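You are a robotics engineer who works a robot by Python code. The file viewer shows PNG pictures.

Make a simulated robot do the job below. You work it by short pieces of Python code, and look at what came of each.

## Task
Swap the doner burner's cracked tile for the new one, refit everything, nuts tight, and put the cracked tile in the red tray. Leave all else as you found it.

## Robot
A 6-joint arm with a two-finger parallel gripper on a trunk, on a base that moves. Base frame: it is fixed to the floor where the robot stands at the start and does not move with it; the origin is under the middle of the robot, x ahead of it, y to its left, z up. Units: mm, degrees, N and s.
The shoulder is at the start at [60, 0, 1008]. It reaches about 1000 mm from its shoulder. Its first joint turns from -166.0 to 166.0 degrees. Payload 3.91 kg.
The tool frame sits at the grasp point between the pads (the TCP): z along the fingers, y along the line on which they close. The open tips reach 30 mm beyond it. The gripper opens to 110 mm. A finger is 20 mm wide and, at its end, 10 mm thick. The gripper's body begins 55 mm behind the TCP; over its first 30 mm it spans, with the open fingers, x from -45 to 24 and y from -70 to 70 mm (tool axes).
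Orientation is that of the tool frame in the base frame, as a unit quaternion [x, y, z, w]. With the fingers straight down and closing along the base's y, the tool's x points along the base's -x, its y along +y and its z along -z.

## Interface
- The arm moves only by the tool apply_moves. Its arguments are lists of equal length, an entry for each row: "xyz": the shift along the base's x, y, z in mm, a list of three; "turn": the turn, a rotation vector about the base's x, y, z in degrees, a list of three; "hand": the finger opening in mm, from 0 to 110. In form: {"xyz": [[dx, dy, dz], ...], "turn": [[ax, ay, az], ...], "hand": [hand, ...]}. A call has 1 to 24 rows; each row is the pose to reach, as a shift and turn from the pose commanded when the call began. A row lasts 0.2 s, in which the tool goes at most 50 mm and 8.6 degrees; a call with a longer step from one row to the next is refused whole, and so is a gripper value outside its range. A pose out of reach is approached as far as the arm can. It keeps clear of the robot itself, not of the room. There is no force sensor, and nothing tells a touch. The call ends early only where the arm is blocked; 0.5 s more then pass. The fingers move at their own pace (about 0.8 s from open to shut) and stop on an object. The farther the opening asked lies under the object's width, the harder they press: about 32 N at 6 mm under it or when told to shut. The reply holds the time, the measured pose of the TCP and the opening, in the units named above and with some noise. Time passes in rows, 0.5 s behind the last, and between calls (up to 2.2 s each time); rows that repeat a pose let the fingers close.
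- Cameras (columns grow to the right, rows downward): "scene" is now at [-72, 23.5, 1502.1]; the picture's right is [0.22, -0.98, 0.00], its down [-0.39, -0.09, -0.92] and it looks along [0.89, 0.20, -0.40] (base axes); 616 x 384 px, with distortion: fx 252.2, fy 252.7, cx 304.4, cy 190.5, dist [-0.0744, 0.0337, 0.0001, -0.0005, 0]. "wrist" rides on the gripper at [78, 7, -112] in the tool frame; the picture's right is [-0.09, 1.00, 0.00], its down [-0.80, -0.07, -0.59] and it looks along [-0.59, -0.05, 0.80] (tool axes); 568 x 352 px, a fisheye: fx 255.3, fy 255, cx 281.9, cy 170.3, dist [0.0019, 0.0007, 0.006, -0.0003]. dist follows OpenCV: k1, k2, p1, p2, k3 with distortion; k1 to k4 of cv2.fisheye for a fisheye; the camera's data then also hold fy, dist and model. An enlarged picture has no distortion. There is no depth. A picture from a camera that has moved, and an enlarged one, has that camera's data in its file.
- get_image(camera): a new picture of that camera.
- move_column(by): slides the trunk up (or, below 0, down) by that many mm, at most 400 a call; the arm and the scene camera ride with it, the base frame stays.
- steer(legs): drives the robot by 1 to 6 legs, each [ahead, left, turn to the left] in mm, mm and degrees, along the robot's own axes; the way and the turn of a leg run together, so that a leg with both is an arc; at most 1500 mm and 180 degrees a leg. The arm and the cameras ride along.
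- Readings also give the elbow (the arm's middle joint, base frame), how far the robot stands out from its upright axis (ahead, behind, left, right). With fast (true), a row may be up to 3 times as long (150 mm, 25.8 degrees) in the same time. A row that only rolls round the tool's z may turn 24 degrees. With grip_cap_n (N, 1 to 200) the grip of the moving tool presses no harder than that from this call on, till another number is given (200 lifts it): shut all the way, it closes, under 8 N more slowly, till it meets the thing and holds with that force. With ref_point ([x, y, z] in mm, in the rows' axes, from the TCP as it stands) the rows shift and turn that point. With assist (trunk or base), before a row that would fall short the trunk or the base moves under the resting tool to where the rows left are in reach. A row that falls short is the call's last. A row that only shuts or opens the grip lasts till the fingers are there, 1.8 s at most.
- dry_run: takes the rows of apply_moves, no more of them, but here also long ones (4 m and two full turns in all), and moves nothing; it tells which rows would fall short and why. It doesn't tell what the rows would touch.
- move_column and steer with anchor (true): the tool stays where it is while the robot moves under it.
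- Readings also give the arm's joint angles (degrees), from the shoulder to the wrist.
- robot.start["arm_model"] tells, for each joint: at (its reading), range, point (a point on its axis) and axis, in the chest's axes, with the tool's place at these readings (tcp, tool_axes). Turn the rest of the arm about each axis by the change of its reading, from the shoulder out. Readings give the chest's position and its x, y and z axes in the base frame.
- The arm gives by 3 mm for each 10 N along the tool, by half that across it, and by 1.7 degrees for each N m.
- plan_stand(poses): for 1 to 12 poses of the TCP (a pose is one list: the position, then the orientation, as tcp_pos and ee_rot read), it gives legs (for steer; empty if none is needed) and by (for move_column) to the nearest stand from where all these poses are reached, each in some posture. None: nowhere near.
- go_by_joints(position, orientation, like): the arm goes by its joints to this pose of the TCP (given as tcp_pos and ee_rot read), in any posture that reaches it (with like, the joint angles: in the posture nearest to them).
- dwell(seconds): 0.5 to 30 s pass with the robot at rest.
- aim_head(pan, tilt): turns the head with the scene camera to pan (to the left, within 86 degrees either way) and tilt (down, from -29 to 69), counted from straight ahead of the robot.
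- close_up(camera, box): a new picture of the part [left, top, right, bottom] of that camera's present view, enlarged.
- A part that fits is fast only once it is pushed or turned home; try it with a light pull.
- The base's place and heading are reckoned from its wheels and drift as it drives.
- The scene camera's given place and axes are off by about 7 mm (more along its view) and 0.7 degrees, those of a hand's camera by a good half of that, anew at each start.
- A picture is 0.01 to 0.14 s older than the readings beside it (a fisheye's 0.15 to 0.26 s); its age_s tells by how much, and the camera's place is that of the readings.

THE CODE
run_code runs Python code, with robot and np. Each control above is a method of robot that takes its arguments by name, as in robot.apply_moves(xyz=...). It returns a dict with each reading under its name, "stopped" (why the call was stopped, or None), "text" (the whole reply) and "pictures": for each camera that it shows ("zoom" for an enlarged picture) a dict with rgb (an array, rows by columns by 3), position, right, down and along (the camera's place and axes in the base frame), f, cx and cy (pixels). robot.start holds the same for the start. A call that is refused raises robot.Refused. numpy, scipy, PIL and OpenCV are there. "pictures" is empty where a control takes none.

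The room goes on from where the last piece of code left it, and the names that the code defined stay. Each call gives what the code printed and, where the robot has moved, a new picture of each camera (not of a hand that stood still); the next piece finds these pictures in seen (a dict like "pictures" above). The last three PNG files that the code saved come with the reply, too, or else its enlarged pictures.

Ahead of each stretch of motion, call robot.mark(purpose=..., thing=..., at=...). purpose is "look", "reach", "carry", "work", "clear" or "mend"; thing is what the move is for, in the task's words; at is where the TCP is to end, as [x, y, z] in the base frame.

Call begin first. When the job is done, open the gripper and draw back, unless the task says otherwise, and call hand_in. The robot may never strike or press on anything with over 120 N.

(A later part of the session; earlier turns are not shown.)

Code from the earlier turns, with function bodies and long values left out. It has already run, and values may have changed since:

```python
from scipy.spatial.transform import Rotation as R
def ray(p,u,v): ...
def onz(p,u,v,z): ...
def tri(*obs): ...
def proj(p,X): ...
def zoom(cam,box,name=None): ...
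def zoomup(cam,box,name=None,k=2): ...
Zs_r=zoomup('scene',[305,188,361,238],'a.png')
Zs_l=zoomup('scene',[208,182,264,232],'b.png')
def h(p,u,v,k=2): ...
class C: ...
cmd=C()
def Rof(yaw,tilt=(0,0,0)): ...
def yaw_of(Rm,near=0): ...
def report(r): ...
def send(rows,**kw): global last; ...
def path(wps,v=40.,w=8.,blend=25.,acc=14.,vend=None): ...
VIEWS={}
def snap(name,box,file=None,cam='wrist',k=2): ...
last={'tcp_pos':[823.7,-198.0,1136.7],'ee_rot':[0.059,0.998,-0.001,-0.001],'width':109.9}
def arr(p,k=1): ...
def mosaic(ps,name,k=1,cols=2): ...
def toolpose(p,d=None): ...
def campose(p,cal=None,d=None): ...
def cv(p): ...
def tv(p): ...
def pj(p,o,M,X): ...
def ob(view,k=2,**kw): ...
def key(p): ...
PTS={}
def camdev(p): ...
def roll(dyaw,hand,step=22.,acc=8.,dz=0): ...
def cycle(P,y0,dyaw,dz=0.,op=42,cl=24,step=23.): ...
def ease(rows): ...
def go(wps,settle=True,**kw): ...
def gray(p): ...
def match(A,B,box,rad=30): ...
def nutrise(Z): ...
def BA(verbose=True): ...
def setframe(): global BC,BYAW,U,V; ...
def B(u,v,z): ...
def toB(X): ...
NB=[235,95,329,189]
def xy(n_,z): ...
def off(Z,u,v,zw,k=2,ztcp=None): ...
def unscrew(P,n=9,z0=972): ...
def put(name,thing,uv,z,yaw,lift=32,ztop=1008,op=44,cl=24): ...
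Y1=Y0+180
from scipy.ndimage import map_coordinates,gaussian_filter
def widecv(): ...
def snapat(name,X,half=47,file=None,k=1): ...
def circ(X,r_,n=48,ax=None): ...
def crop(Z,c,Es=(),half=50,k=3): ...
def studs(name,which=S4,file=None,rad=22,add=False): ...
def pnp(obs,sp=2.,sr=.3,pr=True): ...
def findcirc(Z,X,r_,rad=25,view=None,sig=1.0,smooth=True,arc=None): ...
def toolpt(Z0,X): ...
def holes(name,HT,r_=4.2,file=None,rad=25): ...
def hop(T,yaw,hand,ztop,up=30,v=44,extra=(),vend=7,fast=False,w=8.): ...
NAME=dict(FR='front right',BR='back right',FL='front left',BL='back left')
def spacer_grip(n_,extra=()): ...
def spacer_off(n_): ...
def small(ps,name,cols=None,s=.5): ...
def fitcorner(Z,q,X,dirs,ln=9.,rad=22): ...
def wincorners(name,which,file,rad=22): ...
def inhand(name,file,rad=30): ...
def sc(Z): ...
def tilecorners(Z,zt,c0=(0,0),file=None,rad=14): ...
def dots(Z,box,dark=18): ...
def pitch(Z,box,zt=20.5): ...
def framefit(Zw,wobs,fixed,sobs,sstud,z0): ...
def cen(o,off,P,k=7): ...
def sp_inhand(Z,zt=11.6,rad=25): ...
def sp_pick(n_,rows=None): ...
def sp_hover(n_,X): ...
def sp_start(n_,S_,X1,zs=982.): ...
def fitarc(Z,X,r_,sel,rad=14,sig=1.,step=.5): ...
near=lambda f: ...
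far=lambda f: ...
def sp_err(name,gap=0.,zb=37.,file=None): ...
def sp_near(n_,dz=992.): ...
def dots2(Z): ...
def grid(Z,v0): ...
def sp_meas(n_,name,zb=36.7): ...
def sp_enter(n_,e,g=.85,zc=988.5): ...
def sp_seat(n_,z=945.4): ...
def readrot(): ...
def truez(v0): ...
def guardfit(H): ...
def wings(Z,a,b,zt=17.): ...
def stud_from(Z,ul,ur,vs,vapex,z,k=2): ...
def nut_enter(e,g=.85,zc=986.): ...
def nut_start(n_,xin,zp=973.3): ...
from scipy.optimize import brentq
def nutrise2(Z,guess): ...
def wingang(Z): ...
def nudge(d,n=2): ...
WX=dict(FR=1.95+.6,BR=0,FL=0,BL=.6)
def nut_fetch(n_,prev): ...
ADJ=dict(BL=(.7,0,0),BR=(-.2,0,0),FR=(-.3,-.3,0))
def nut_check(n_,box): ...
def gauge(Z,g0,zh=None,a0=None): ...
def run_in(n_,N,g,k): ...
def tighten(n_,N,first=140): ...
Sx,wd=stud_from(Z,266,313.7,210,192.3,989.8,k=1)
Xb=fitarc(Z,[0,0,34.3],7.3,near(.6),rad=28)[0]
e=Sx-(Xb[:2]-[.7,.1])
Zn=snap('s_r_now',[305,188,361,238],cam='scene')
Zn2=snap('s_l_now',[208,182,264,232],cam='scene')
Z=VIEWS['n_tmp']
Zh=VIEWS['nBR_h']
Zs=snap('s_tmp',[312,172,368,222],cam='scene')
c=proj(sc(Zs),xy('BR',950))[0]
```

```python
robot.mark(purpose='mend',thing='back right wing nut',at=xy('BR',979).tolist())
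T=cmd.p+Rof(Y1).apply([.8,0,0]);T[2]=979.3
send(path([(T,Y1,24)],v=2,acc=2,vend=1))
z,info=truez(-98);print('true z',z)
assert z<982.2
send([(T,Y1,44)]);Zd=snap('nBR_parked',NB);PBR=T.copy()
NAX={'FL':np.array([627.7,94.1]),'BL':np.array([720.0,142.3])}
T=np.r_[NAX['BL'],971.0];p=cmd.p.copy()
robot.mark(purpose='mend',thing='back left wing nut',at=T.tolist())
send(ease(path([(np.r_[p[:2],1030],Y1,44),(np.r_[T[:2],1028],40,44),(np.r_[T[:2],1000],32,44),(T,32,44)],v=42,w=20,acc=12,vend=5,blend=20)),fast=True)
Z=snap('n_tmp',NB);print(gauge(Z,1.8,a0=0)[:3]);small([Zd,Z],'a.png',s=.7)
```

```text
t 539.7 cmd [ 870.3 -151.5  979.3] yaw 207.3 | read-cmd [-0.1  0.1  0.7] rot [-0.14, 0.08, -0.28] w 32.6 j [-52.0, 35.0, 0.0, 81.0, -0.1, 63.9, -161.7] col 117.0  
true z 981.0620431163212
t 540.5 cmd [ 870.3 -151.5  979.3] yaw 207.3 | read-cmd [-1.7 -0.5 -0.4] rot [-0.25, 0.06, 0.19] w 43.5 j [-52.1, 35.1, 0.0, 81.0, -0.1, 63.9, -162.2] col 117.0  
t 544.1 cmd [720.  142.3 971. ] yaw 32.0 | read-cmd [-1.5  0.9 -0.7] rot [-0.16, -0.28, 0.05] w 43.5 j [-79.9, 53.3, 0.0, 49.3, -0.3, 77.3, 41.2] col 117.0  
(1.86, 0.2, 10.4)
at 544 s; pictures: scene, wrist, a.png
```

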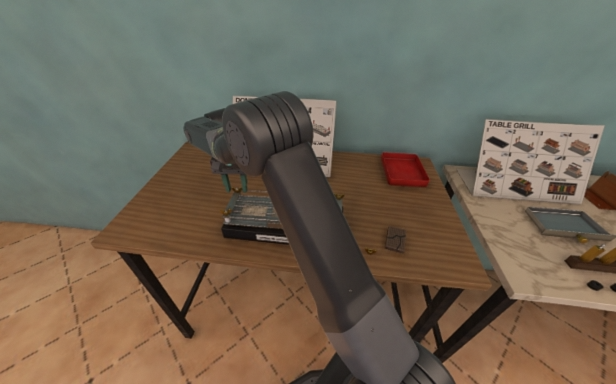

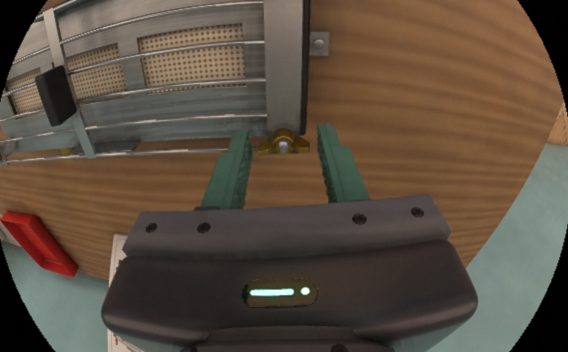

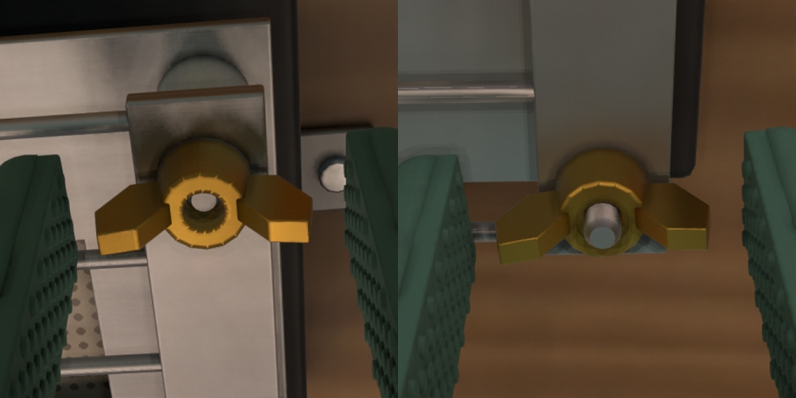

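```python
def slacken(y1):
    P=cmd.p.copy();y=cmd.yaw
    send([(P,y,24)]+[(P,y+a,24) for a in(3,9,16,21.5,22)])
    w_=wingang(snap('n_tmp',NB));print('wing after 22 deg',w_);assert abs(w_)<9
    send(ease([(P+[0,0,.4],cmd.yaw+a,24) for a in roll(y1-cmd.yaw,24,step=22,acc=8)]))
    Z=snap('n_tmp',NB);print('wing',wingang(Z));return Z
Za=slacken(209.)
send([(cmd.p,cmd.yaw,44)])
T=np.r_[NAX['FL'],971.0];p=cmd.p.copy()
robot.mark(purpose='mend',thing='front left wing nut',at=T.tolist())
send(path([(np.r_[p[:2],1004],cmd.yaw,44),(np.r_[T[:2],1004],44.6,44),(T,44.6,44)],v=40,w=21,acc=14,vend=6,blend=8),fast=True)
Zb=slacken(209.)
small([Za,Zb],'a.png',s=.7)
Zn=snap('s_l_now',[208,182,264,232],'b.png',cam='scene',k=1)
Zc_=snapat('BRlook',xy('BR',940),half=30,file='c.png')
```

```text
t 545.7 cmd [720.  142.3 971. ] yaw 54.0 | read-cmd [-0.8 -2.3  1. ] rot [-0.16, 0.31, -0.25] w 32.7 j [-79.7, 53.3, 0.0, 49.1, 0.3, 77.6, 19.2] col 117.0  
wing after 22 deg -0.4
t 547.8 cmd [720.  142.3 971.4] yaw 209.0 | read-cmd [0.3 0.8 1.3] rot [0.09, -0.33, 0.07] w 32.7 j [-79.8, 53.2, 0.0, 49.3, -0.3, 77.2, -135.7] col 117.0  
wing 0.2
t 549.5 cmd [720.  142.3 971.4] yaw 209.0 | read-cmd [-0.9 -0.1  1.3] rot [-0.05, -0.25, 0.18] w 43.7 j [-79.8, 53.3, 0.0, 49.4, -0.3, 77.1, -135.8] col 117.0  
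t 552.7 cmd [627.7  94.1 971. ] yaw 44.6 | read-cmd [-1.2 -0.1 -0.3] rot [-0.15, 0.06, 0.17] w 43.7 j [-87.0, 43.8, 0.0, 67.1, 0.0, 69.1, 35.6] col 117.0  
t 554.5 cmd [627.7  94.1 971. ] yaw 66.6 | read-cmd [-1.3  0.4  0.2] rot [-0.1, -0.06, -0.43] w 32.4 j [-87.1, 43.8, 0.0, 67.1, 0.0, 69.1, 14.1] col 117.0  
wing after 22 deg -1.2
t 556.5 cmd [627.7  94.1 971.4] yaw 209.0 | read-cmd [ 0.1 -0.3  1.2] rot [-0.17, 0.19, 0.18] w 32.4 j [-86.9, 43.8, 0.0, 67.0, 0.2, 69.2, -129.0] col 117.0  
wing -0.6
Traceback (most recent call last):
  File "code32", line 11, in snapat
    return snap(name,[l,t,r_,b],file,k=k)
  File "code9", line 57, in snap
    p=zoomup(cam,box,file,k); p['cmd']=(cmd.p.copy(),cmd.yaw,cmd.tilt.copy()); p['cam']=cam; p['read']=(np.array(last['tcp_pos']),np.array(last['ee_rot']),last['width']); VIEWS[name]=p; return p
  File "code6", line 2, in zoomup
    p=zoom(cam,box)
  File "code3", line 2, in zoom
    r=robot.close_up(camera=cam,box=[float(b) for b in box]); p=r['pictures']['zoom']
Refused: 573.4734426344381 is not a number from 0 to 568
at 556 s; pictures: scene, wrist, a.png, b.png
```

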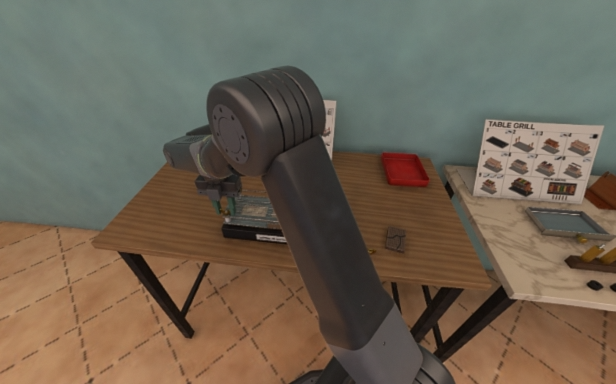

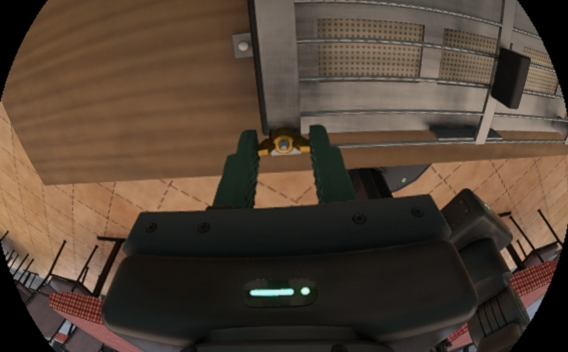

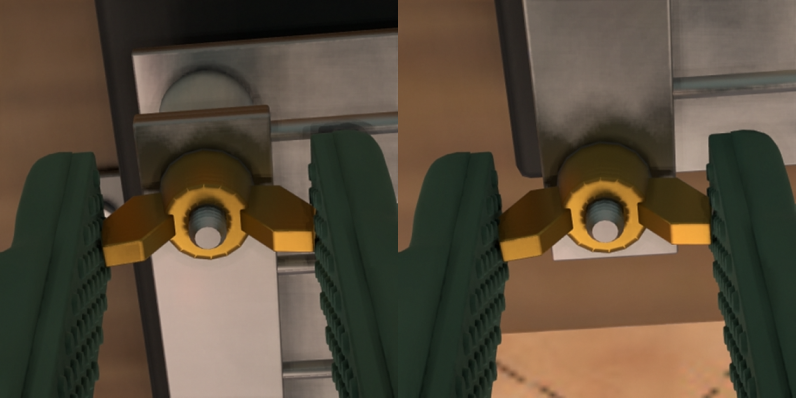

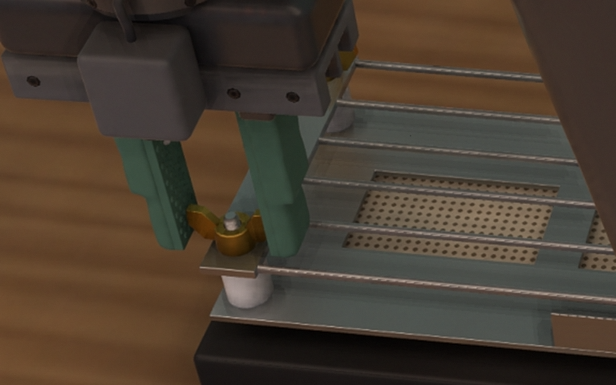

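```python
send([(cmd.p,cmd.yaw,44)])
NAX['BR']=np.array([871.0,-151.0]);T=np.r_[NAX['BR'],975.];p=cmd.p.copy()
robot.mark(purpose='reach',thing='back right wing nut',at=T.tolist())
send(ease(path([(np.r_[p[:2],1020],cmd.yaw,44),(np.r_[T[:2],1020],Y1,44),(T,Y1,44)],v=44,acc=12,vend=5,blend=20)))
Zn=snap('s_r_now',[305,188,361,238],cam='scene');Z=snap('n_tmp',NB);mosaic([Zn,Z],'a.png')
for nm,box in(('bolt',(385,310,425,345)),('frame corner',(335,335,375,362)),('bar corner',(335,290,375,312))): print(nm,match(Zs_r,Zn,box,rad=20))
print('wing',wingang(Z))
```

```text
t 557.2 cmd [627.7  94.1 971.4] yaw 209.0 | read-cmd [ 0.3 -1.  -0.2] rot [-0.17, 0.19, 0.18] w 43.4 j [-86.9, 43.8, 0.0, 67.1, 0.2, 69.1, -129.1] col 117.0  
t 561.1 cmd [ 871. -151.  975.] yaw 207.3 | read-cmd [-0.5 -0.8  1.7] rot [0.25, -0.06, -0.17] w 43.4 j [-51.9, 35.5, 0.0, 81.0, 0.2, 63.3, -162.0] col 117.0  
bolt (array([0.62, 0.19]), 0.9812926054000854)
frame corner (array([3.14, 0.01]), 0.9862520098686218)
bar corner (array([3.23, 0.83]), 0.9442406892776489)
wing 0.2
at 561 s; pictures: scene, wrist, a.png
```

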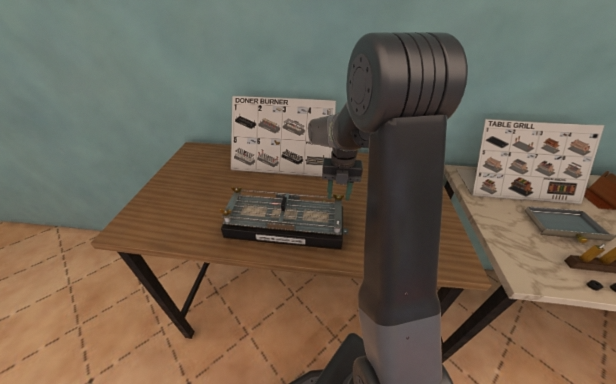

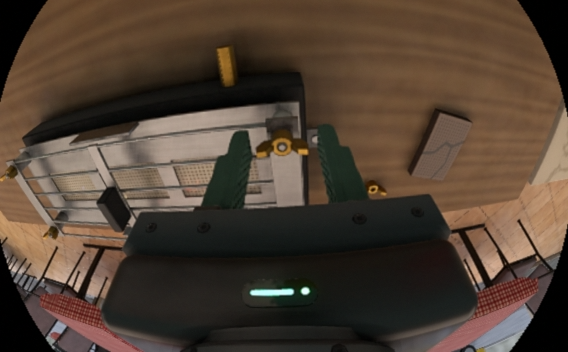

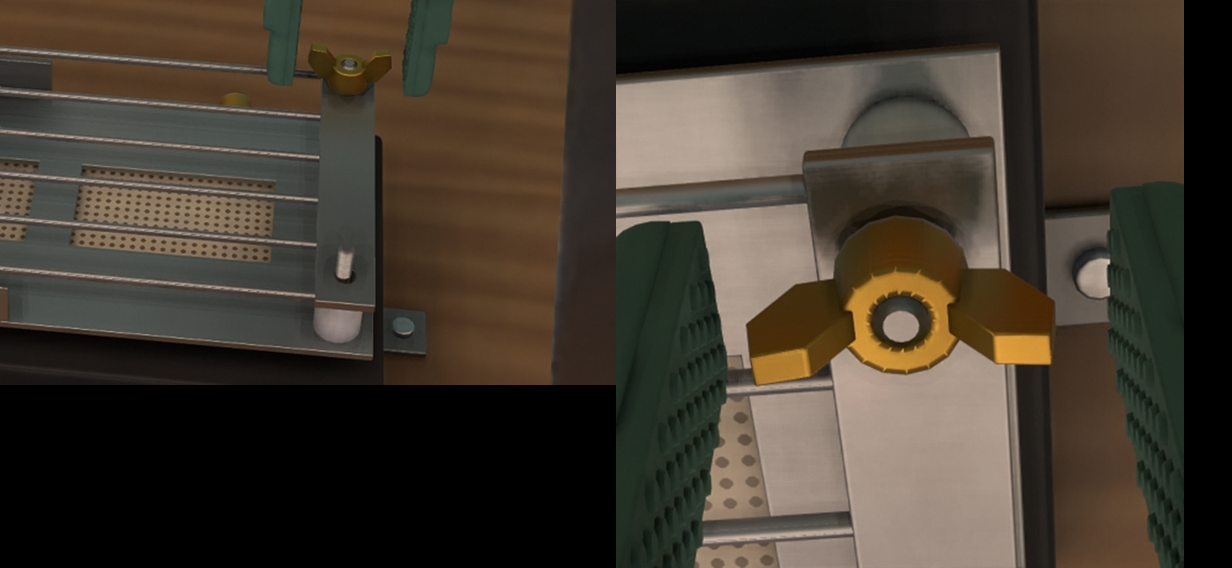

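```python
c_,E_,_=findcirc(Z,[0,0,24],2.,rad=30,view=tv(Z));S0=onz(tv(Z),*c_,24.);print(S0)
N=cmd.p+Rof(Y1).apply([S0[0]*.7,S0[1]*.7,0]);NAX['BR']=N[:2].copy()
robot.mark(purpose='work',thing='back right wing nut',at=np.r_[N[:2],971].tolist())
P=np.r_[N[:2],975.];rows=[(P,Y1,38),(P,Y1,24)]+[(np.r_[N[:2],973.],Y1+a,24) for a in roll(-180,24,step=20,acc=6)]
send(ease(rows))
g,a,s_,cr=gauge(snap('nBR_1',NB),5.9);print(g,a,s_);cs=[cr]
if abs(g-5.9)<.35:
    g,c2=run_in('BR',N,g,7);cs+=c2
small(cs,'a.png',s=.6)
```

```text
[-1.96 -1.38 24.  ]
t 564.3 cmd [ 869.3 -150.8  973. ] yaw 27.3 | read-cmd [ 1.5 -0.5  3.4] rot [-0.25, -0.42, 0.42] w 32.5 j [-52.3, 35.5, 0.0, 81.1, -0.5, 63.2, 18.0] col 117.0  
5.64 0.0 10.8
t 570.4 cmd [ 869.3 -150.8  973.5] yaw 27.3 | read-cmd [1.  0.7 1.2] rot [0.03, -0.11, 0.08] w 32.5 j [-52.1, 35.6, 0.0, 81.2, -0.1, 62.9, 17.9] col 117.0  
   expected 5.14 measured 5.20 wing 0.0 12.6
t 576.2 cmd [ 869.3 -150.8  973. ] yaw 27.3 | read-cmd [1.4 0.9 1.4] rot [0.08, -0.33, -0.17] w 32.5 j [-52.2, 35.6, 0.0, 81.2, -0.3, 62.8, 18.4] col 117.0  
   expected 4.64 measured 4.70 wing 0.2 14.0
t 582.2 cmd [ 869.3 -150.8  972.5] yaw 27.3 | read-cmd [1.7 0.2 1.2] rot [0.14, -0.08, -0.17] w 32.5 j [-52.1, 35.6, 0.0, 81.3, 0.0, 62.7, 18.1] col 117.0  
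   expected 4.14 measured 4.16 wing 0.2 14.2
t 588.2 cmd [ 869.3 -150.8  972. ] yaw 27.3 | read-cmd [ 1.3 -0.   1.6] rot [0.22, -0.42, 0.31] w 32.5 j [-52.1, 35.5, 0.0, 81.5, -0.2, 62.3, 17.9] col 117.0  
   expected 3.64 measured 3.62 wing 1.0 13.2
t 594.0 cmd [ 869.3 -150.8  971.5] yaw 27.3 | read-cmd [ 2.8  1.2 -0.4] rot [0.19, -0.31, -0.06] w 32.5 j [-52.1, 35.7, 0.0, 81.4, -0.2, 62.6, 18.1] col 117.0  
   expected 3.14 measured 3.08 wing 1.0 11.5
t 600.1 cmd [ 869.3 -150.8  971. ] yaw 27.3 | read-cmd [2.9 1.2 0.2] rot [0.22, -0.42, -0.28] w 32.5 j [-52.1, 35.7, 0.0, 81.4, -0.1, 62.5, 18.4] col 117.0  
   expected 2.64 measured 2.58 wing 1.5 13.3
t 606.2 cmd [ 869.3 -150.8  970.5] yaw 27.3 | read-cmd [2.5 1.1 0.4] rot [0.08, -0.33, 0.42] w 32.5 j [-52.2, 35.7, 0.0, 81.4, -0.2, 62.5, 17.8] col 117.0  
   expected 2.14 measured 2.12 wing 1.5 12.7
at 606 s; pictures: scene, wrist, a.png
```

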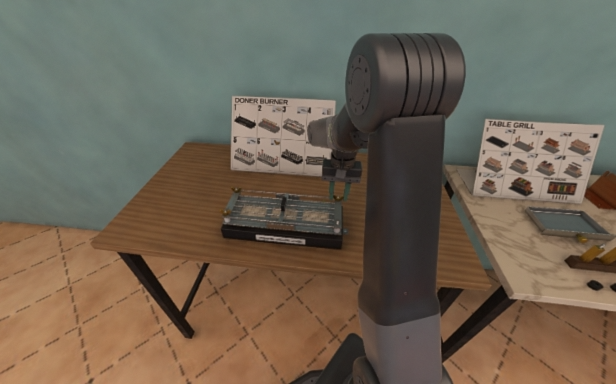

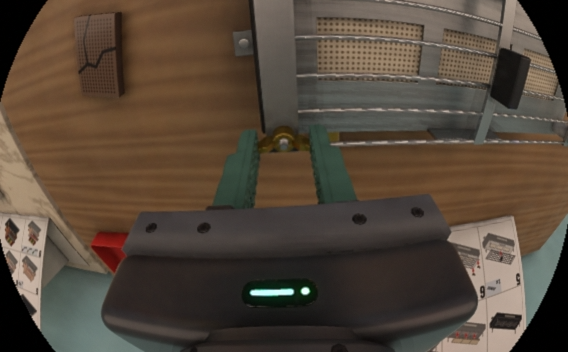

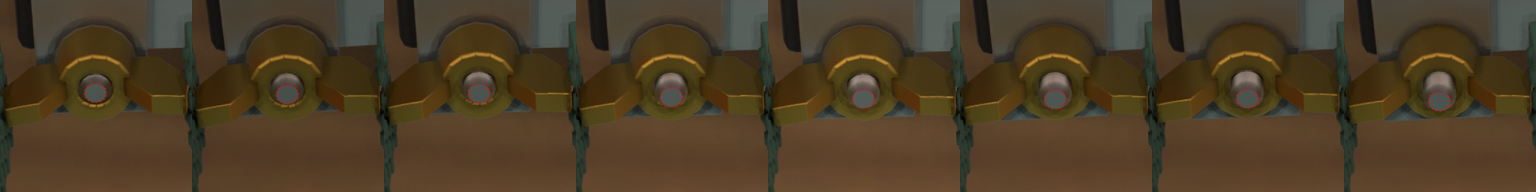

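```python
WX['FR']=1.6;ADJ['FR']=(-.3,-.3,0)
Z=nut_fetch('FR','BR')
```

```text
t 607.1 cmd [ 869.3 -150.8  970.5] yaw 27.3 | read-cmd [-0.3  0.2  1. ] rot [-0.36, 0.03, 0.08] w 43.5 j [-52.3, 35.8, 0.0, 81.4, -0.2, 62.8, 18.3] col 117.0  
t 611.1 cmd [ 807.  -300.6  882.8] yaw 199.5 | read-cmd [-0.2 -1.   2. ] rot [-0.21, -0.15, -0.16] w 32.7 j [-42.8, 31.8, 0.0, 109.2, -0.4, 38.9, -163.0] col 117.0  
nut in hand [-0.38  0.04]
t 614.4 cmd [ 778.8 -199.1  989.5] yaw 207.3 | read-cmd [-0.5 -0.1  1. ] rot [-0.14, 0.08, -0.17] w 32.7 j [-56.6, 23.2, 0.0, 97.6, 0.0, 59.4, -157.2] col 117.0  
(np.float64(990.5798217467697), (136, [4.054, 4.04])) rim [ 0.35  0.09 34.3 ] far rim [-0.9   0.01 25.3 ]
at 614 s; pictures: scene, wrist, a.png
```

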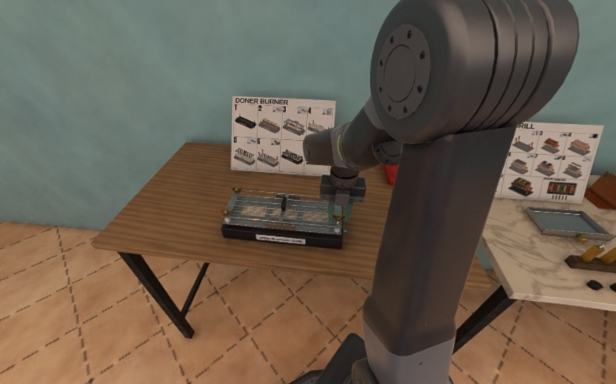

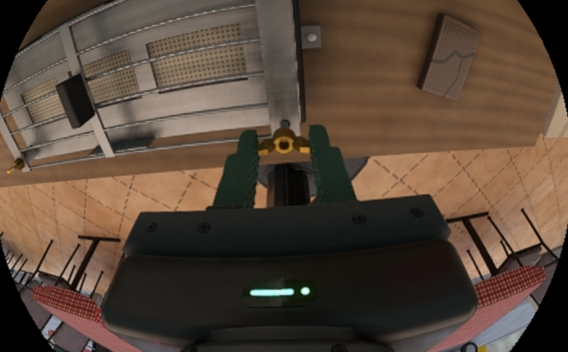

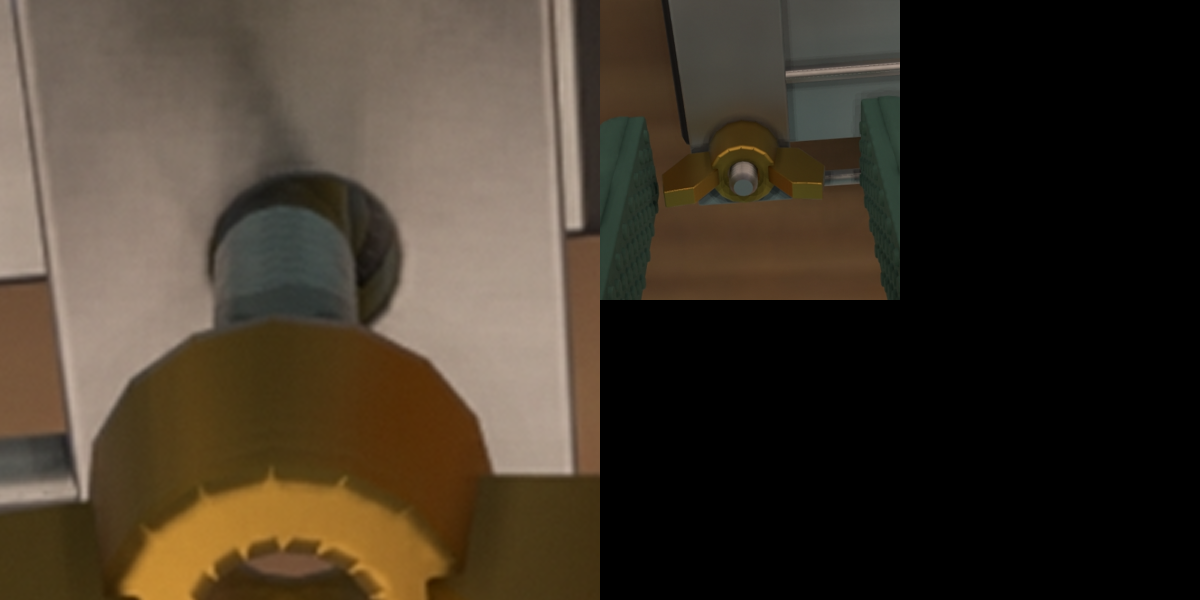

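```python
Sx,wd=stud_from(Z,271.7,319,196.7,169,990.2,k=1);print(Sx,wd)
Xb=fitarc(Z,[0,0,34.3],7.3,near(.6),rad=28)[0];e=Sx-(Xb[:2]-[.7,.1]);print('err',e)
assert np.linalg.norm(e)<2.5
nut_enter(e,g=.85)
nut_check('FR',[310,190,366,240])
```

```text
[0.54 0.22] 5.7979353666771525
err [0.9  0.24]
t 615.9 cmd [ 779.6 -199.   982. ] yaw 207.3 | read-cmd [-1.8  0.5  1.1] rot [-0.14, 0.08, -0.17] w 32.7 j [-56.6, 24.0, 0.0, 98.0, 0.0, 58.2, -157.2] col 117.0
at 616 s; pictures: scene, wrist, a.png
```

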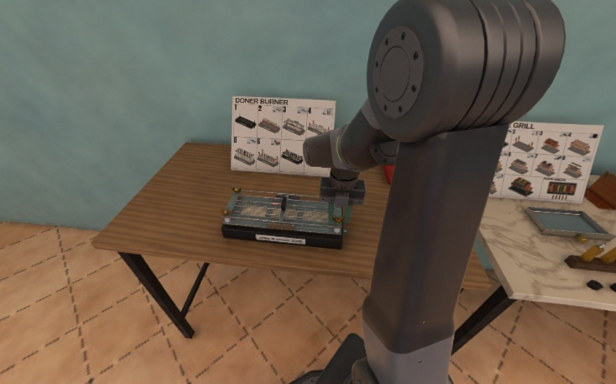

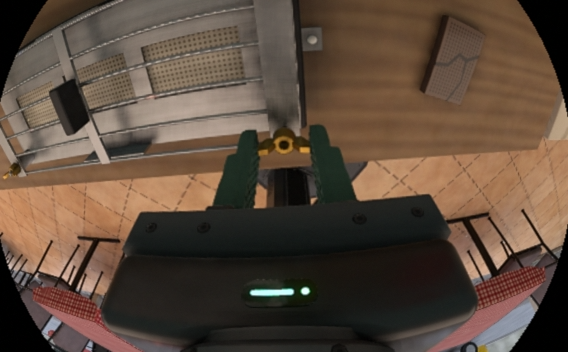

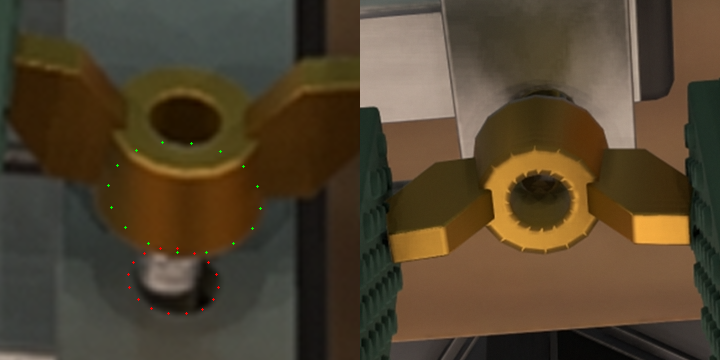

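```python
N=nut_start('FR',(-.35,0),zp=973.)
N[:2]=(N[:2]+[778.9,-199.1])/2;NAX['FR']=N[:2].copy();print(N)
g,a,s_,cr=gauge(snap('nFR_1',NB),5.8);print(g,a,s_);cs=[cr]
if abs(g-5.75)<.35:
    g,c2=run_in('FR',N,g,7);cs+=c2
small(cs,'a.png',s=.6)
```

```text
t 619.2 cmd [ 779.  -199.3  973. ] yaw 27.3 | read-cmd [-1.   1.9  3.5] rot [0.03, -0.11, 0.19] w 32.7 j [-56.6, 24.5, 0.0, 98.8, -0.1, 56.6, 22.3] col 117.0  
[ 779.1  -199.11  982.  ]
5.78 0.5 10.1
t 625.2 cmd [ 779.1 -199.1  973.7] yaw 27.3 | read-cmd [-1.4 -0.2  0.6] rot [-0.3, 0.28, -0.06] w 32.7 j [-56.5, 24.8, 0.0, 98.7, 0.0, 56.9, 22.5] col 117.0  
   expected 5.28 measured 5.18 wing 0.2 11.3
t 631.2 cmd [ 779.1 -199.1  973.2] yaw 27.3 | read-cmd [-1.  -0.1  1.2] rot [-0.03, 0.11, 0.06] w 32.7 j [-56.5, 24.7, 0.0, 98.8, 0.1, 56.5, 22.4] col 117.0  
   expected 4.78 measured 4.72 wing 0.2 11.0
t 637.0 cmd [ 779.1 -199.1  972.7] yaw 27.3 | read-cmd [-0.4  1.3  0.9] rot [-0.17, -0.28, -0.17] w 32.7 j [-56.7, 24.7, 0.0, 98.9, -0.3, 56.4, 22.8] col 117.0  
   expected 4.28 measured 4.22 wing 0.8 11.6
t 642.8 cmd [ 779.1 -199.1  972.2] yaw 27.3 | read-cmd [-0.1  1.4  0.9] rot [0.0, 0.0, 0.06] w 32.7 j [-56.5, 24.8, 0.0, 98.7, 0.1, 56.5, 22.3] col 117.0  
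   expected 3.78 measured 3.64 wing 1.0 10.2
t 648.9 cmd [ 779.1 -199.1  971.7] yaw 27.3 | read-cmd [-0.9 -0.8  0.5] rot [-0.05, 0.22, -0.17] w 32.7 j [-56.3, 25.0, 0.0, 98.6, 0.3, 56.6, 22.2] col 117.0  
   expected 3.28 measured 3.22 wing 1.2 9.5
t 654.9 cmd [ 779.1 -199.1  971.2] yaw 27.3 | read-cmd [ 0.2 -0.4  1.4] rot [-0.14, 0.08, -0.06] w 32.7 j [-56.5, 24.9, 0.0, 98.9, -0.1, 56.3, 22.6] col 117.0  
   expected 2.78 measured 2.64 wing 1.2 11.9
t 660.8 cmd [ 779.1 -199.1  970.7] yaw 27.3 | read-cmd [-0.2  0.1 -0.6] rot [-0.28, 0.17, 0.06] w 32.7 j [-56.6, 25.0, 0.0, 98.9, -0.1, 56.2, 22.5] col 117.0  
   expected 2.28 measured 2.14 wing 1.5 9.9
at 661 s; pictures: scene, wrist, a.png
```

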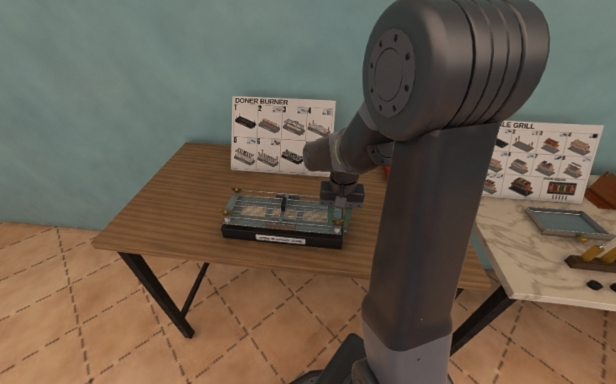

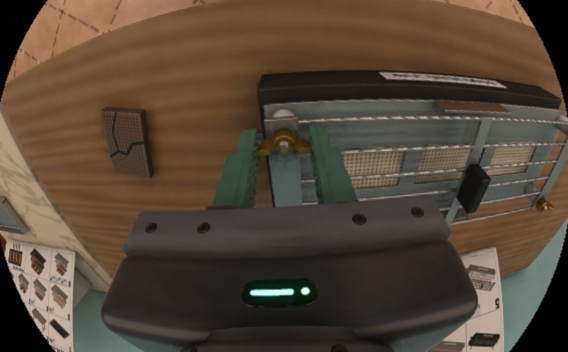

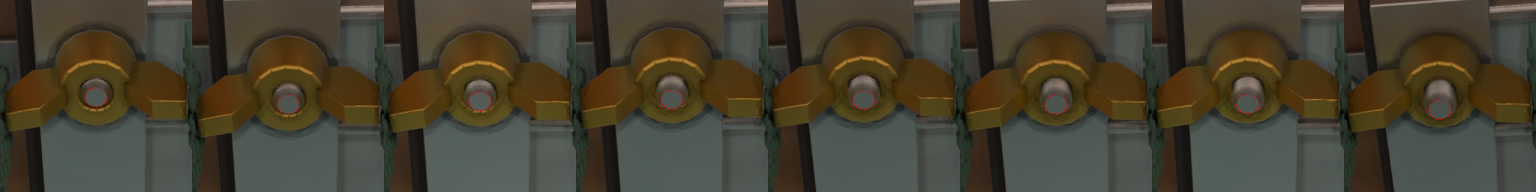

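```python
def snug(first=20,step=20,maxn=8,w0=None):
    if w0 is None: w0=wingang(snap('n_tmp',NB))
    d=first
    for i in range(maxn):
        if last['joint angles'][6]+d>168: print('wrist limit');return False
        y=cmd.yaw;fr=list(roll(d,24,step=18,acc=8)/d);fr=fr[:-1]+[1-.5/d,1.]
        send([(cmd.p,y-d*f,24) for f in fr])
        Z=snap('n_tmp',NB);w_=wingang(Z);m=gauge(Z,2.,a0=w_)
        print('   yaw %.0f wing %.1f (was %.1f) nut at %.0f height %.2f (%.0f) lag %.2f'%(cmd.yaw,w_,w0,cmd.yaw-w_,m[0],m[2],readrot()[2]))
        if w_<w0-6: arr(Z).save('a.png');return True
        d=step if w_>w0-2 else 10
    return False
ok=snug();print(ok)
Zn=snap('s_r_now',[305,188,361,238],cam='scene');Zn2=snap('s_l_now',[208,182,264,232],cam='scene');mosaic([Zn2,Zn],'b.png')
```

```text
t 662.1 cmd [ 779.1 -199.1  970.7] yaw 7.3 | read-cmd [-0.1  0.1 -0.6] rot [-0.36, 0.21, -0.01] w 32.7 j [-56.5, 25.1, 0.0, 98.9, 0.1, 56.3, 42.3] col 117.0  
   yaw 7 wing 2.0 (was 1.4) nut at 5 height 2.14 (9) lag -0.01
t 663.0 cmd [ 779.1 -199.1  970.7] yaw -12.7 | read-cmd [-0.2  0.  -0.7] rot [0.01, 0.11, 0.25] w 32.7 j [-56.5, 25.0, 0.0, 99.0, 0.0, 56.0, 62.2] col 117.0  
   yaw -13 wing 1.6 (was 1.4) nut at -14 height 2.18 (12) lag 0.25
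t 663.8 cmd [ 779.1 -199.1  970.7] yaw -32.7 | read-cmd [-0.2  0.  -0.7] rot [-0.11, 0.03, 0.24] w 32.7 j [-56.5, 25.0, 0.0, 99.0, 0.1, 56.1, 82.0] col 117.0  
   yaw -33 wing 1.6 (was 1.4) nut at -34 height 2.26 (13) lag 0.24
t 664.7 cmd [ 779.1 -199.1  970.7] yaw -52.7 | read-cmd [-0.1 -1.1 -0.2] rot [-0.1, 0.05, 0.29] w 32.7 j [-56.4, 25.0, 0.0, 98.9, 0.1, 56.2, 102.0] col 117.0  
   yaw -53 wing -3.2 (was 1.4) nut at -49 height 2.34 (10) lag 0.29
t 665.5 cmd [ 779.1 -199.1  970.7] yaw -62.7 | read-cmd [-0.2 -1.4  0. ] rot [-0.16, -0.04, -0.02] w 32.2 j [-56.5, 24.9, 0.0, 99.1, -0.1, 56.0, 112.5] col 117.0  
   yaw -63 wing -12.4 (was 1.4) nut at -50 height 2.46 (11) lag -0.02
True
at 665 s; pictures: scene, wrist, a.png, b.png
```

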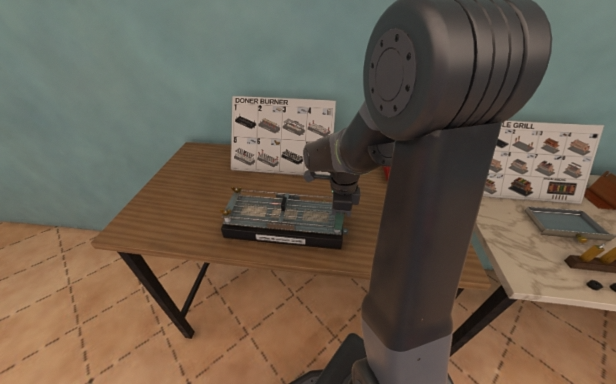

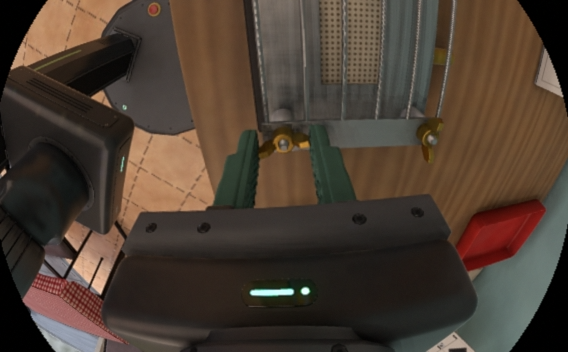

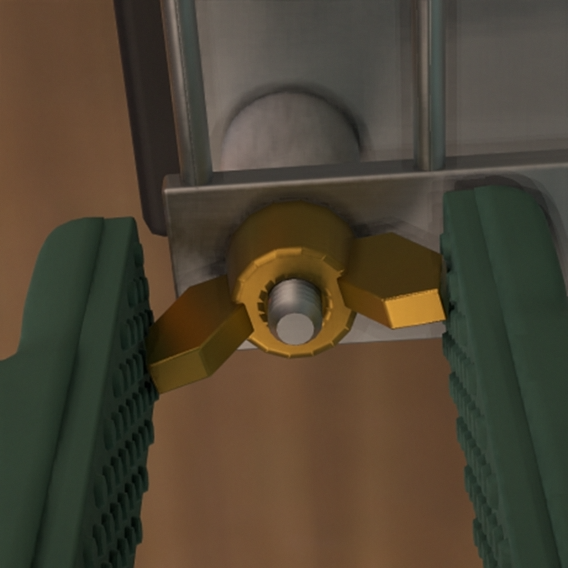

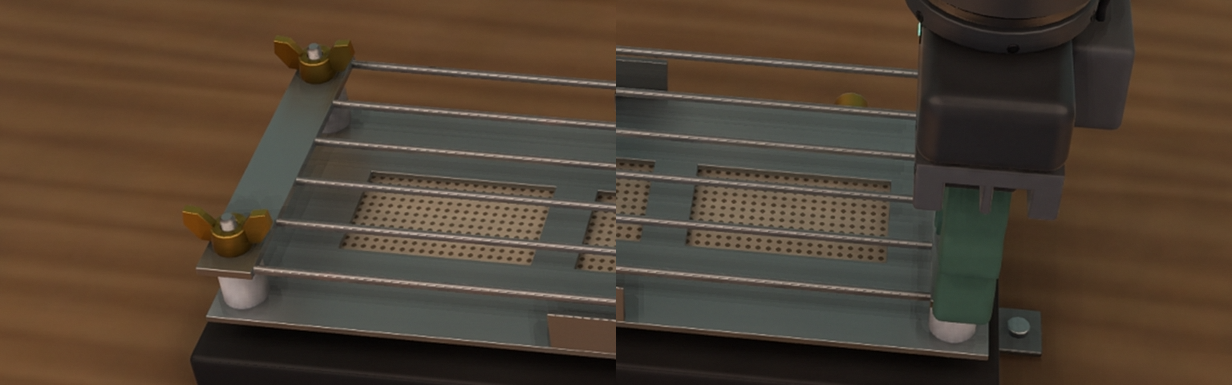

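```python
ANG={'FR':-50.,'BL':29.,'FL':29.6,'BR':25.9}
def wingang(Z,lo=-30,hi=35):
    q=tv(Z);zt=Z['cmd'][0][2]+.5-951.6;c,E,_=findcirc(Z,[0,0,zt],2.,rad=26,view=q);S0=onz(q,*c,zt)
    I=Z['rgb'].astype(np.float32);gy=np.sqrt(sum(gaussian_filter(I[...,k],1.,order=(1,0))**2 for k in range(3)));best=[]
    base=np.array([[x_,y_,0] for x_ in(-1.75,1.75) for y_ in np.r_[np.linspace(-15,-10.5,8),np.linspace(10.5,15,8)]]);dzs=np.arange(-3,-1.2,.15)
    for a in np.arange(lo,hi,.25):
        P=R.from_euler('z',a,degrees=True).apply(base)+S0;uv=proj(q,(P[None]+dzs[:,None,None]*np.array([0,0,1.])).reshape(-1,3))
        best.append((np.sqrt(map_coordinates(gy,[uv[:,1],uv[:,0]],order=1)).reshape(len(dzs),-1).mean(1).max(),a))
    return round(float(max(best)[1]),1)
def visit(n_,prev,lead=16.):
    robot.mark(purpose='clear',thing=NAME[prev]+' wing nut',at=(cmd.p+[0,0,40]).tolist())
    send([(cmd.p,cmd.yaw,44)])
    T=np.r_[NAX[n_],970.8];y=ANG[n_]+lead;p=cmd.p.copy()
    robot.mark(purpose='reach',thing=NAME[n_]+' wing nut',at=T.tolist())
    zt=1016 if np.linalg.norm(T[:2]-p[:2])>150 else 1004
    send(path([(np.r_[p[:2],zt],cmd.yaw,44),(np.r_[T[:2],zt],y,44),(T,y,44)],v=44,w=20,acc=13,vend=5,blend=12)+[(T,y,22)],fast=True)
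    robot.mark(purpose='work',thing=NAME[n_]+' wing nut',at=T.tolist())
    Z=snap('n_tmp',NB);w_=wingang(Z);print('gripped, wing',w_);return Z,w_
def snug(w0,first=30,step=20,maxn=9):
    d=first;wp=w0;ims=[]
    for i in range(maxn):
        if last['joint angles'][6]+d>168: print('wrist limit');return False,ims
        y=cmd.yaw;fr=list(roll(d,22,step=18,acc=8)/d);fr=fr[:-1]+[1-.5/d,1.]
        send([(cmd.p,y-d*f,22) for f in fr])
        Z=snap('n_tmp',NB);w_=wingang(Z);ims.append(Z)
        print('   yaw %.0f wing %.1f nut at %.1f lag %.2f'%(cmd.yaw,w_,cmd.yaw-w_,readrot()[2]))
        if wp-w_>.6*d or w_<-6: return cmd.yaw-w_,ims
        d=step if w_>w0-2 else 12;wp=w_
    return False,ims
Z,w0=visit('BL','FR')
arr(Z).save('a.png')
```

```text
t 666.2 cmd [ 779.1 -199.1  970.7] yaw -62.7 | read-cmd [-1.4 -1.   2.2] rot [-0.16, -0.04, -0.02] w 44.5 j [-56.4, 24.9, 0.0, 99.1, -0.2, 56.1, 112.5] col 117.0  
t 669.9 cmd [720.  142.3 970.8] yaw 45.0 | read-cmd [-0.2  0.4  1. ] rot [-0.13, 0.32, -0.08] w 31.7 j [-79.7, 53.4, 0.0, 49.1, 0.3, 77.5, 28.0] col 117.0  
gripped, wing 15.8
at 670 s; pictures: scene, wrist, a.png
```

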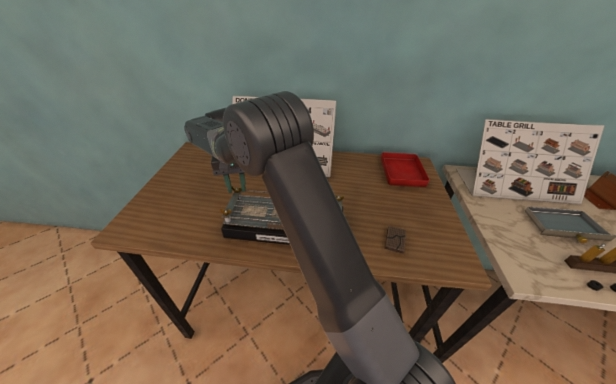

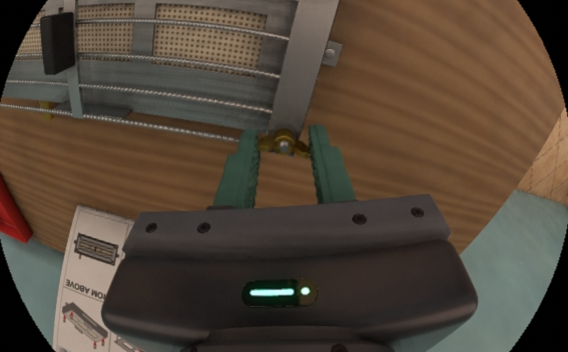

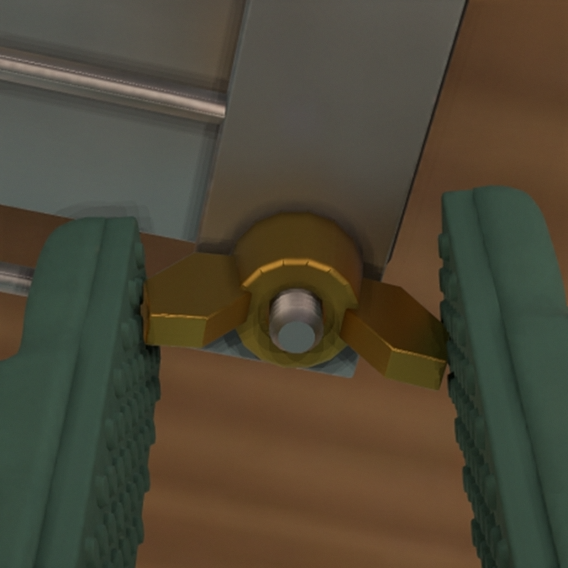

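```python
a,ims=snug(w0);print(a)
if a is not False: ANG['BL']=a
small(ims[-3:],'a.png',s=.6)
```

```text
t 670.9 cmd [720.  142.3 970.8] yaw 15.0 | read-cmd [-0.5  0.5  1. ] rot [0.1, 0.13, 0.98] w 31.7 j [-79.7, 53.2, 0.0, 49.4, 0.1, 77.1, 57.1] col 117.0  
   yaw 15 wing 15.8 nut at -0.8 lag 0.98
t 671.8 cmd [720.  142.3 970.8] yaw -5.0 | read-cmd [0.1 0.6 0.8] rot [0.11, -0.0, 0.64] w 32.3 j [-79.7, 53.3, 0.0, 49.3, 0.1, 77.2, 77.4] col 117.0  
   yaw -5 wing 10.8 nut at -15.8 lag 0.64
t 672.5 cmd [720.  142.3 970.8] yaw -17.0 | read-cmd [-1.7 -0.6  0.4] rot [0.24, 0.08, 0.79] w 32.3 j [-79.8, 53.2, 0.0, 49.5, 0.1, 77.0, 89.4] col 117.0  
   yaw -17 wing 0.2 nut at -17.2 lag 0.79
-17.2
at 673 s; pictures: scene, wrist, a.png
```

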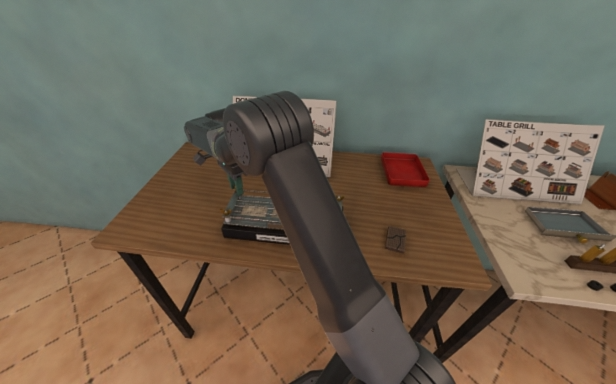

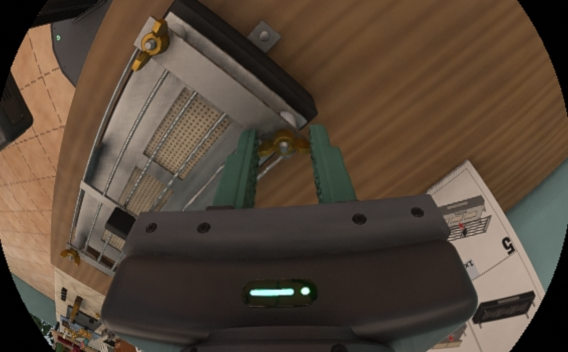

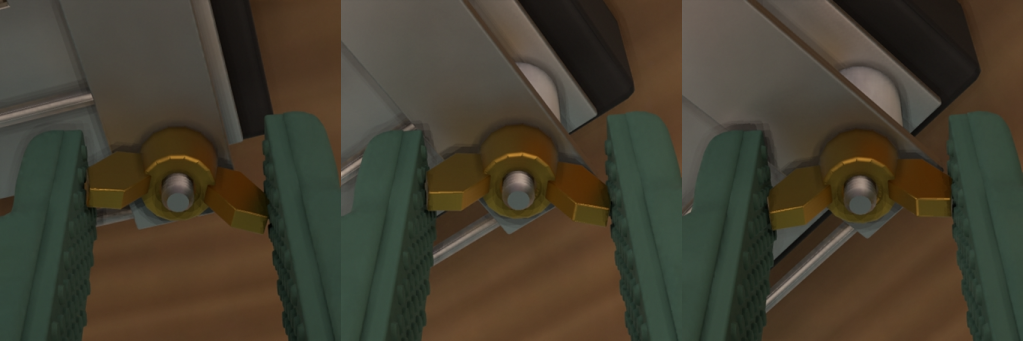

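```python
Z,w0=visit('FL','BL');assert 10<w0<24
a,ims=snug(w0);print('FL',a);assert a is not False;ANG['FL']=a;out=[ims[-1]]
NAX['BR']=np.array([870.8,-150.6])
Z,w0=visit('BR','FL');assert 10<w0<24
a,ims=snug(w0);print('BR',a);assert a is not False;ANG['BR']=a;out+=[Z,ims[-1]]
small(out,'a.png',s=.6)
```

```text
t 673.4 cmd [720.  142.3 970.8] yaw -17.0 | read-cmd [ 0.2 -0.9  0.2] rot [0.0, 0.0, -0.02] w 43.6 j [-79.7, 53.2, 0.0, 49.5, 0.1, 77.0, 90.0] col 117.0  
t 676.1 cmd [627.7  94.1 970.8] yaw 45.6 | read-cmd [-0.9  0.8  1.2] rot [0.02, 0.26, 0.05] w 31.7 j [-86.9, 43.7, 0.0, 67.1, 0.3, 69.1, 34.4] col 117.0  
gripped, wing 15.2
t 677.1 cmd [627.7  94.1 970.8] yaw 15.6 | read-cmd [-1.   0.6  1.1] rot [0.11, 0.02, 0.73] w 31.7 j [-87.0, 43.6, 0.0, 67.3, 0.2, 68.7, 63.8] col 117.0  
   yaw 16 wing 15.5 nut at 0.1 lag 0.73
t 678.1 cmd [627.7  94.1 970.8] yaw -4.4 | read-cmd [-0.7  0.9  1.6] rot [0.22, -0.12, 0.96] w 31.7 j [-87.1, 43.6, 0.0, 67.4, 0.0, 68.6, 83.9] col 117.0  
   yaw -4 wing 13.8 nut at -18.2 lag 0.96
t 679.1 cmd [627.7  94.1 970.8] yaw -24.4 | read-cmd [-0.5  1.1  1.4] rot [-0.14, -0.09, 0.16] w 32.1 j [-87.1, 43.7, 0.0, 67.2, 0.0, 68.9, 104.6] col 117.0  
   yaw -24 wing -6.2 nut at -18.2 lag 0.16
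FL -18.2
t 680.9 cmd [627.7  94.1 970.8] yaw -24.4 | read-cmd [-0.2 -0.4  0.4] rot [-0.14, -0.09, 0.16] w 44.3 j [-87.0, 43.9, 0.0, 67.1, -0.1, 68.9, 104.5] col 117.0  
t 685.1 cmd [ 870.8 -150.6  970.8] yaw 41.9 | read-cmd [ 0.  -0.1  0. ] rot [-0.4, 0.09, -0.17] w 31.7 j [-52.1, 36.1, 0.0, 81.1, -0.2, 63.0, 3.8] col 117.0  
gripped, wing 16.0
t 686.3 cmd [ 870.8 -150.6  970.8] yaw 11.9 | read-cmd [ 0.1 -0.5  0. ] rot [-0.11, -0.01, 0.27] w 31.7 j [-52.1, 36.0, 0.0, 81.4, -0.2, 62.6, 33.4] col 117.0  
   yaw 12 wing 16.2 nut at -4.3 lag 0.27
t 687.1 cmd [ 870.8 -150.6  970.8] yaw -8.1 | read-cmd [ 0.8 -0.9 -1. ] rot [-0.23, 0.02, 0.19] w 31.7 j [-52.1, 36.0, 0.0, 81.3, -0.2, 62.7, 53.4] col 117.0  
   yaw -8 wing 16.2 nut at -24.3 lag 0.19
t 687.8 cmd [ 870.8 -150.6  970.8] yaw -28.1 | read-cmd [ 0.7 -1.1 -1. ] rot [-0.28, -0.17, 0.67] w 31.7 j [-52.1, 36.0, 0.0, 81.4, -0.3, 62.7, 73.0] col 117.0  
   yaw -28 wing 16.2 nut at -44.3 lag 0.67
t 688.7 cmd [ 870.8 -150.6  970.8] yaw -48.1 | read-cmd [ 0.6 -1.3 -1. ] rot [-0.31, 0.14, 0.71] w 31.7 j [-52.0, 36.0, 0.0, 81.2, -0.1, 62.9, 92.8] col 117.0  
   yaw -48 wing 15.0 nut at -63.1 lag 0.71
t 689.5 cmd [ 870.8 -150.6  970.8] yaw -68.1 | read-cmd [-0.6  0.5 -1.2] rot [-0.16, -0.03, 0.69] w 32.4 j [-52.1, 36.0, 0.0, 81.3, -0.1, 62.8, 112.9] col 117.0  
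   yaw -68 wing 6.0 nut at -74.1 lag 0.69
t 690.4 cmd [ 870.8 -150.6  970.8] yaw -80.1 | read-cmd [-0.4  0.4 -1.1] rot [0.0, 0.0, 0.49] w 32.4 j [-52.2, 35.9, 0.0, 81.4, -0.1, 62.5, 125.1] col 117.0  
   yaw -80 wing -6.0 nut at -74.1 lag 0.49
BR -74.1
at 690 s; pictures: scene, wrist, a.png
```

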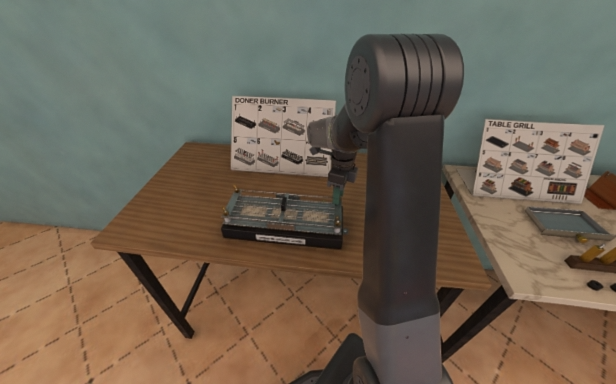

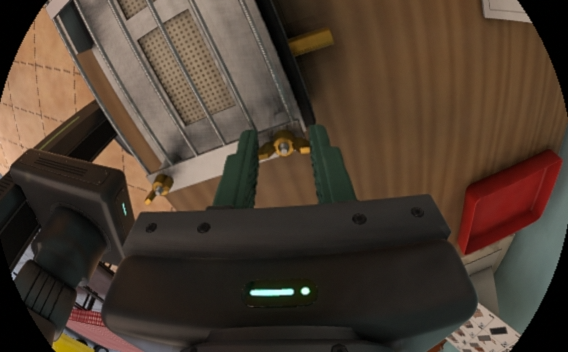

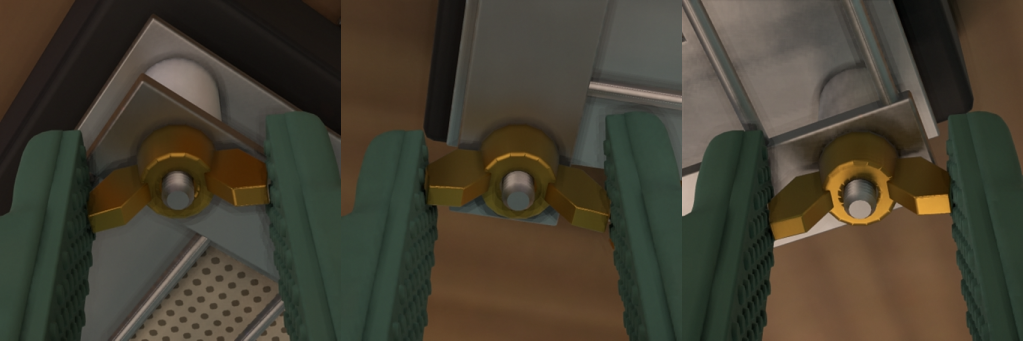

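```python
Z,w0=visit('FR','BR');assert 10<w0<24
a,ims=snug(w0,first=18,step=15);print('FR',a);small([Z,ims[-1]],'a.png',s=.6)
```

```text
t 691.3 cmd [ 870.8 -150.6  970.8] yaw -80.1 | read-cmd [-1.  -0.4 -0.4] rot [0.09, -0.07, -0.08] w 44.3 j [-52.1, 35.9, 0.0, 81.5, -0.1, 62.6, 125.6] col 117.0  
t 693.6 cmd [ 779.1 -199.1  970.8] yaw -34.0 | read-cmd [-2.2  0.7  0.9] rot [-0.08, 0.14, 0.06] w 31.8 j [-56.6, 24.9, 0.0, 99.0, 0.1, 56.2, 83.7] col 117.0  
gripped, wing 16.2
t 694.4 cmd [ 779.1 -199.1  970.8] yaw -52.0 | read-cmd [-2.   0.8  0.9] rot [-0.1, 0.05, 0.82] w 31.8 j [-56.5, 24.9, 0.0, 98.9, 0.1, 56.2, 101.0] col 117.0  
   yaw -52 wing 15.2 nut at -67.2 lag 0.82
t 695.2 cmd [ 779.1 -199.1  970.8] yaw -67.0 | read-cmd [-0.5  0.2  0.6] rot [-0.19, 0.13, 0.26] w 32.5 j [-56.6, 25.0, 0.0, 98.8, 0.0, 56.3, 116.4] col 117.0  
   yaw -67 wing 7.2 nut at -74.2 lag 0.26
t 696.4 cmd [ 779.1 -199.1  970.8] yaw -79.0 | read-cmd [-0.5  0.   0.6] rot [-0.07, -0.09, 0.28] w 32.5 j [-56.5, 24.9, 0.0, 99.0, -0.1, 56.1, 128.6] col 117.0  
   yaw -79 wing -5.2 nut at -73.8 lag 0.28
FR -73.8
at 696 s; pictures: scene, wrist, a.png
```

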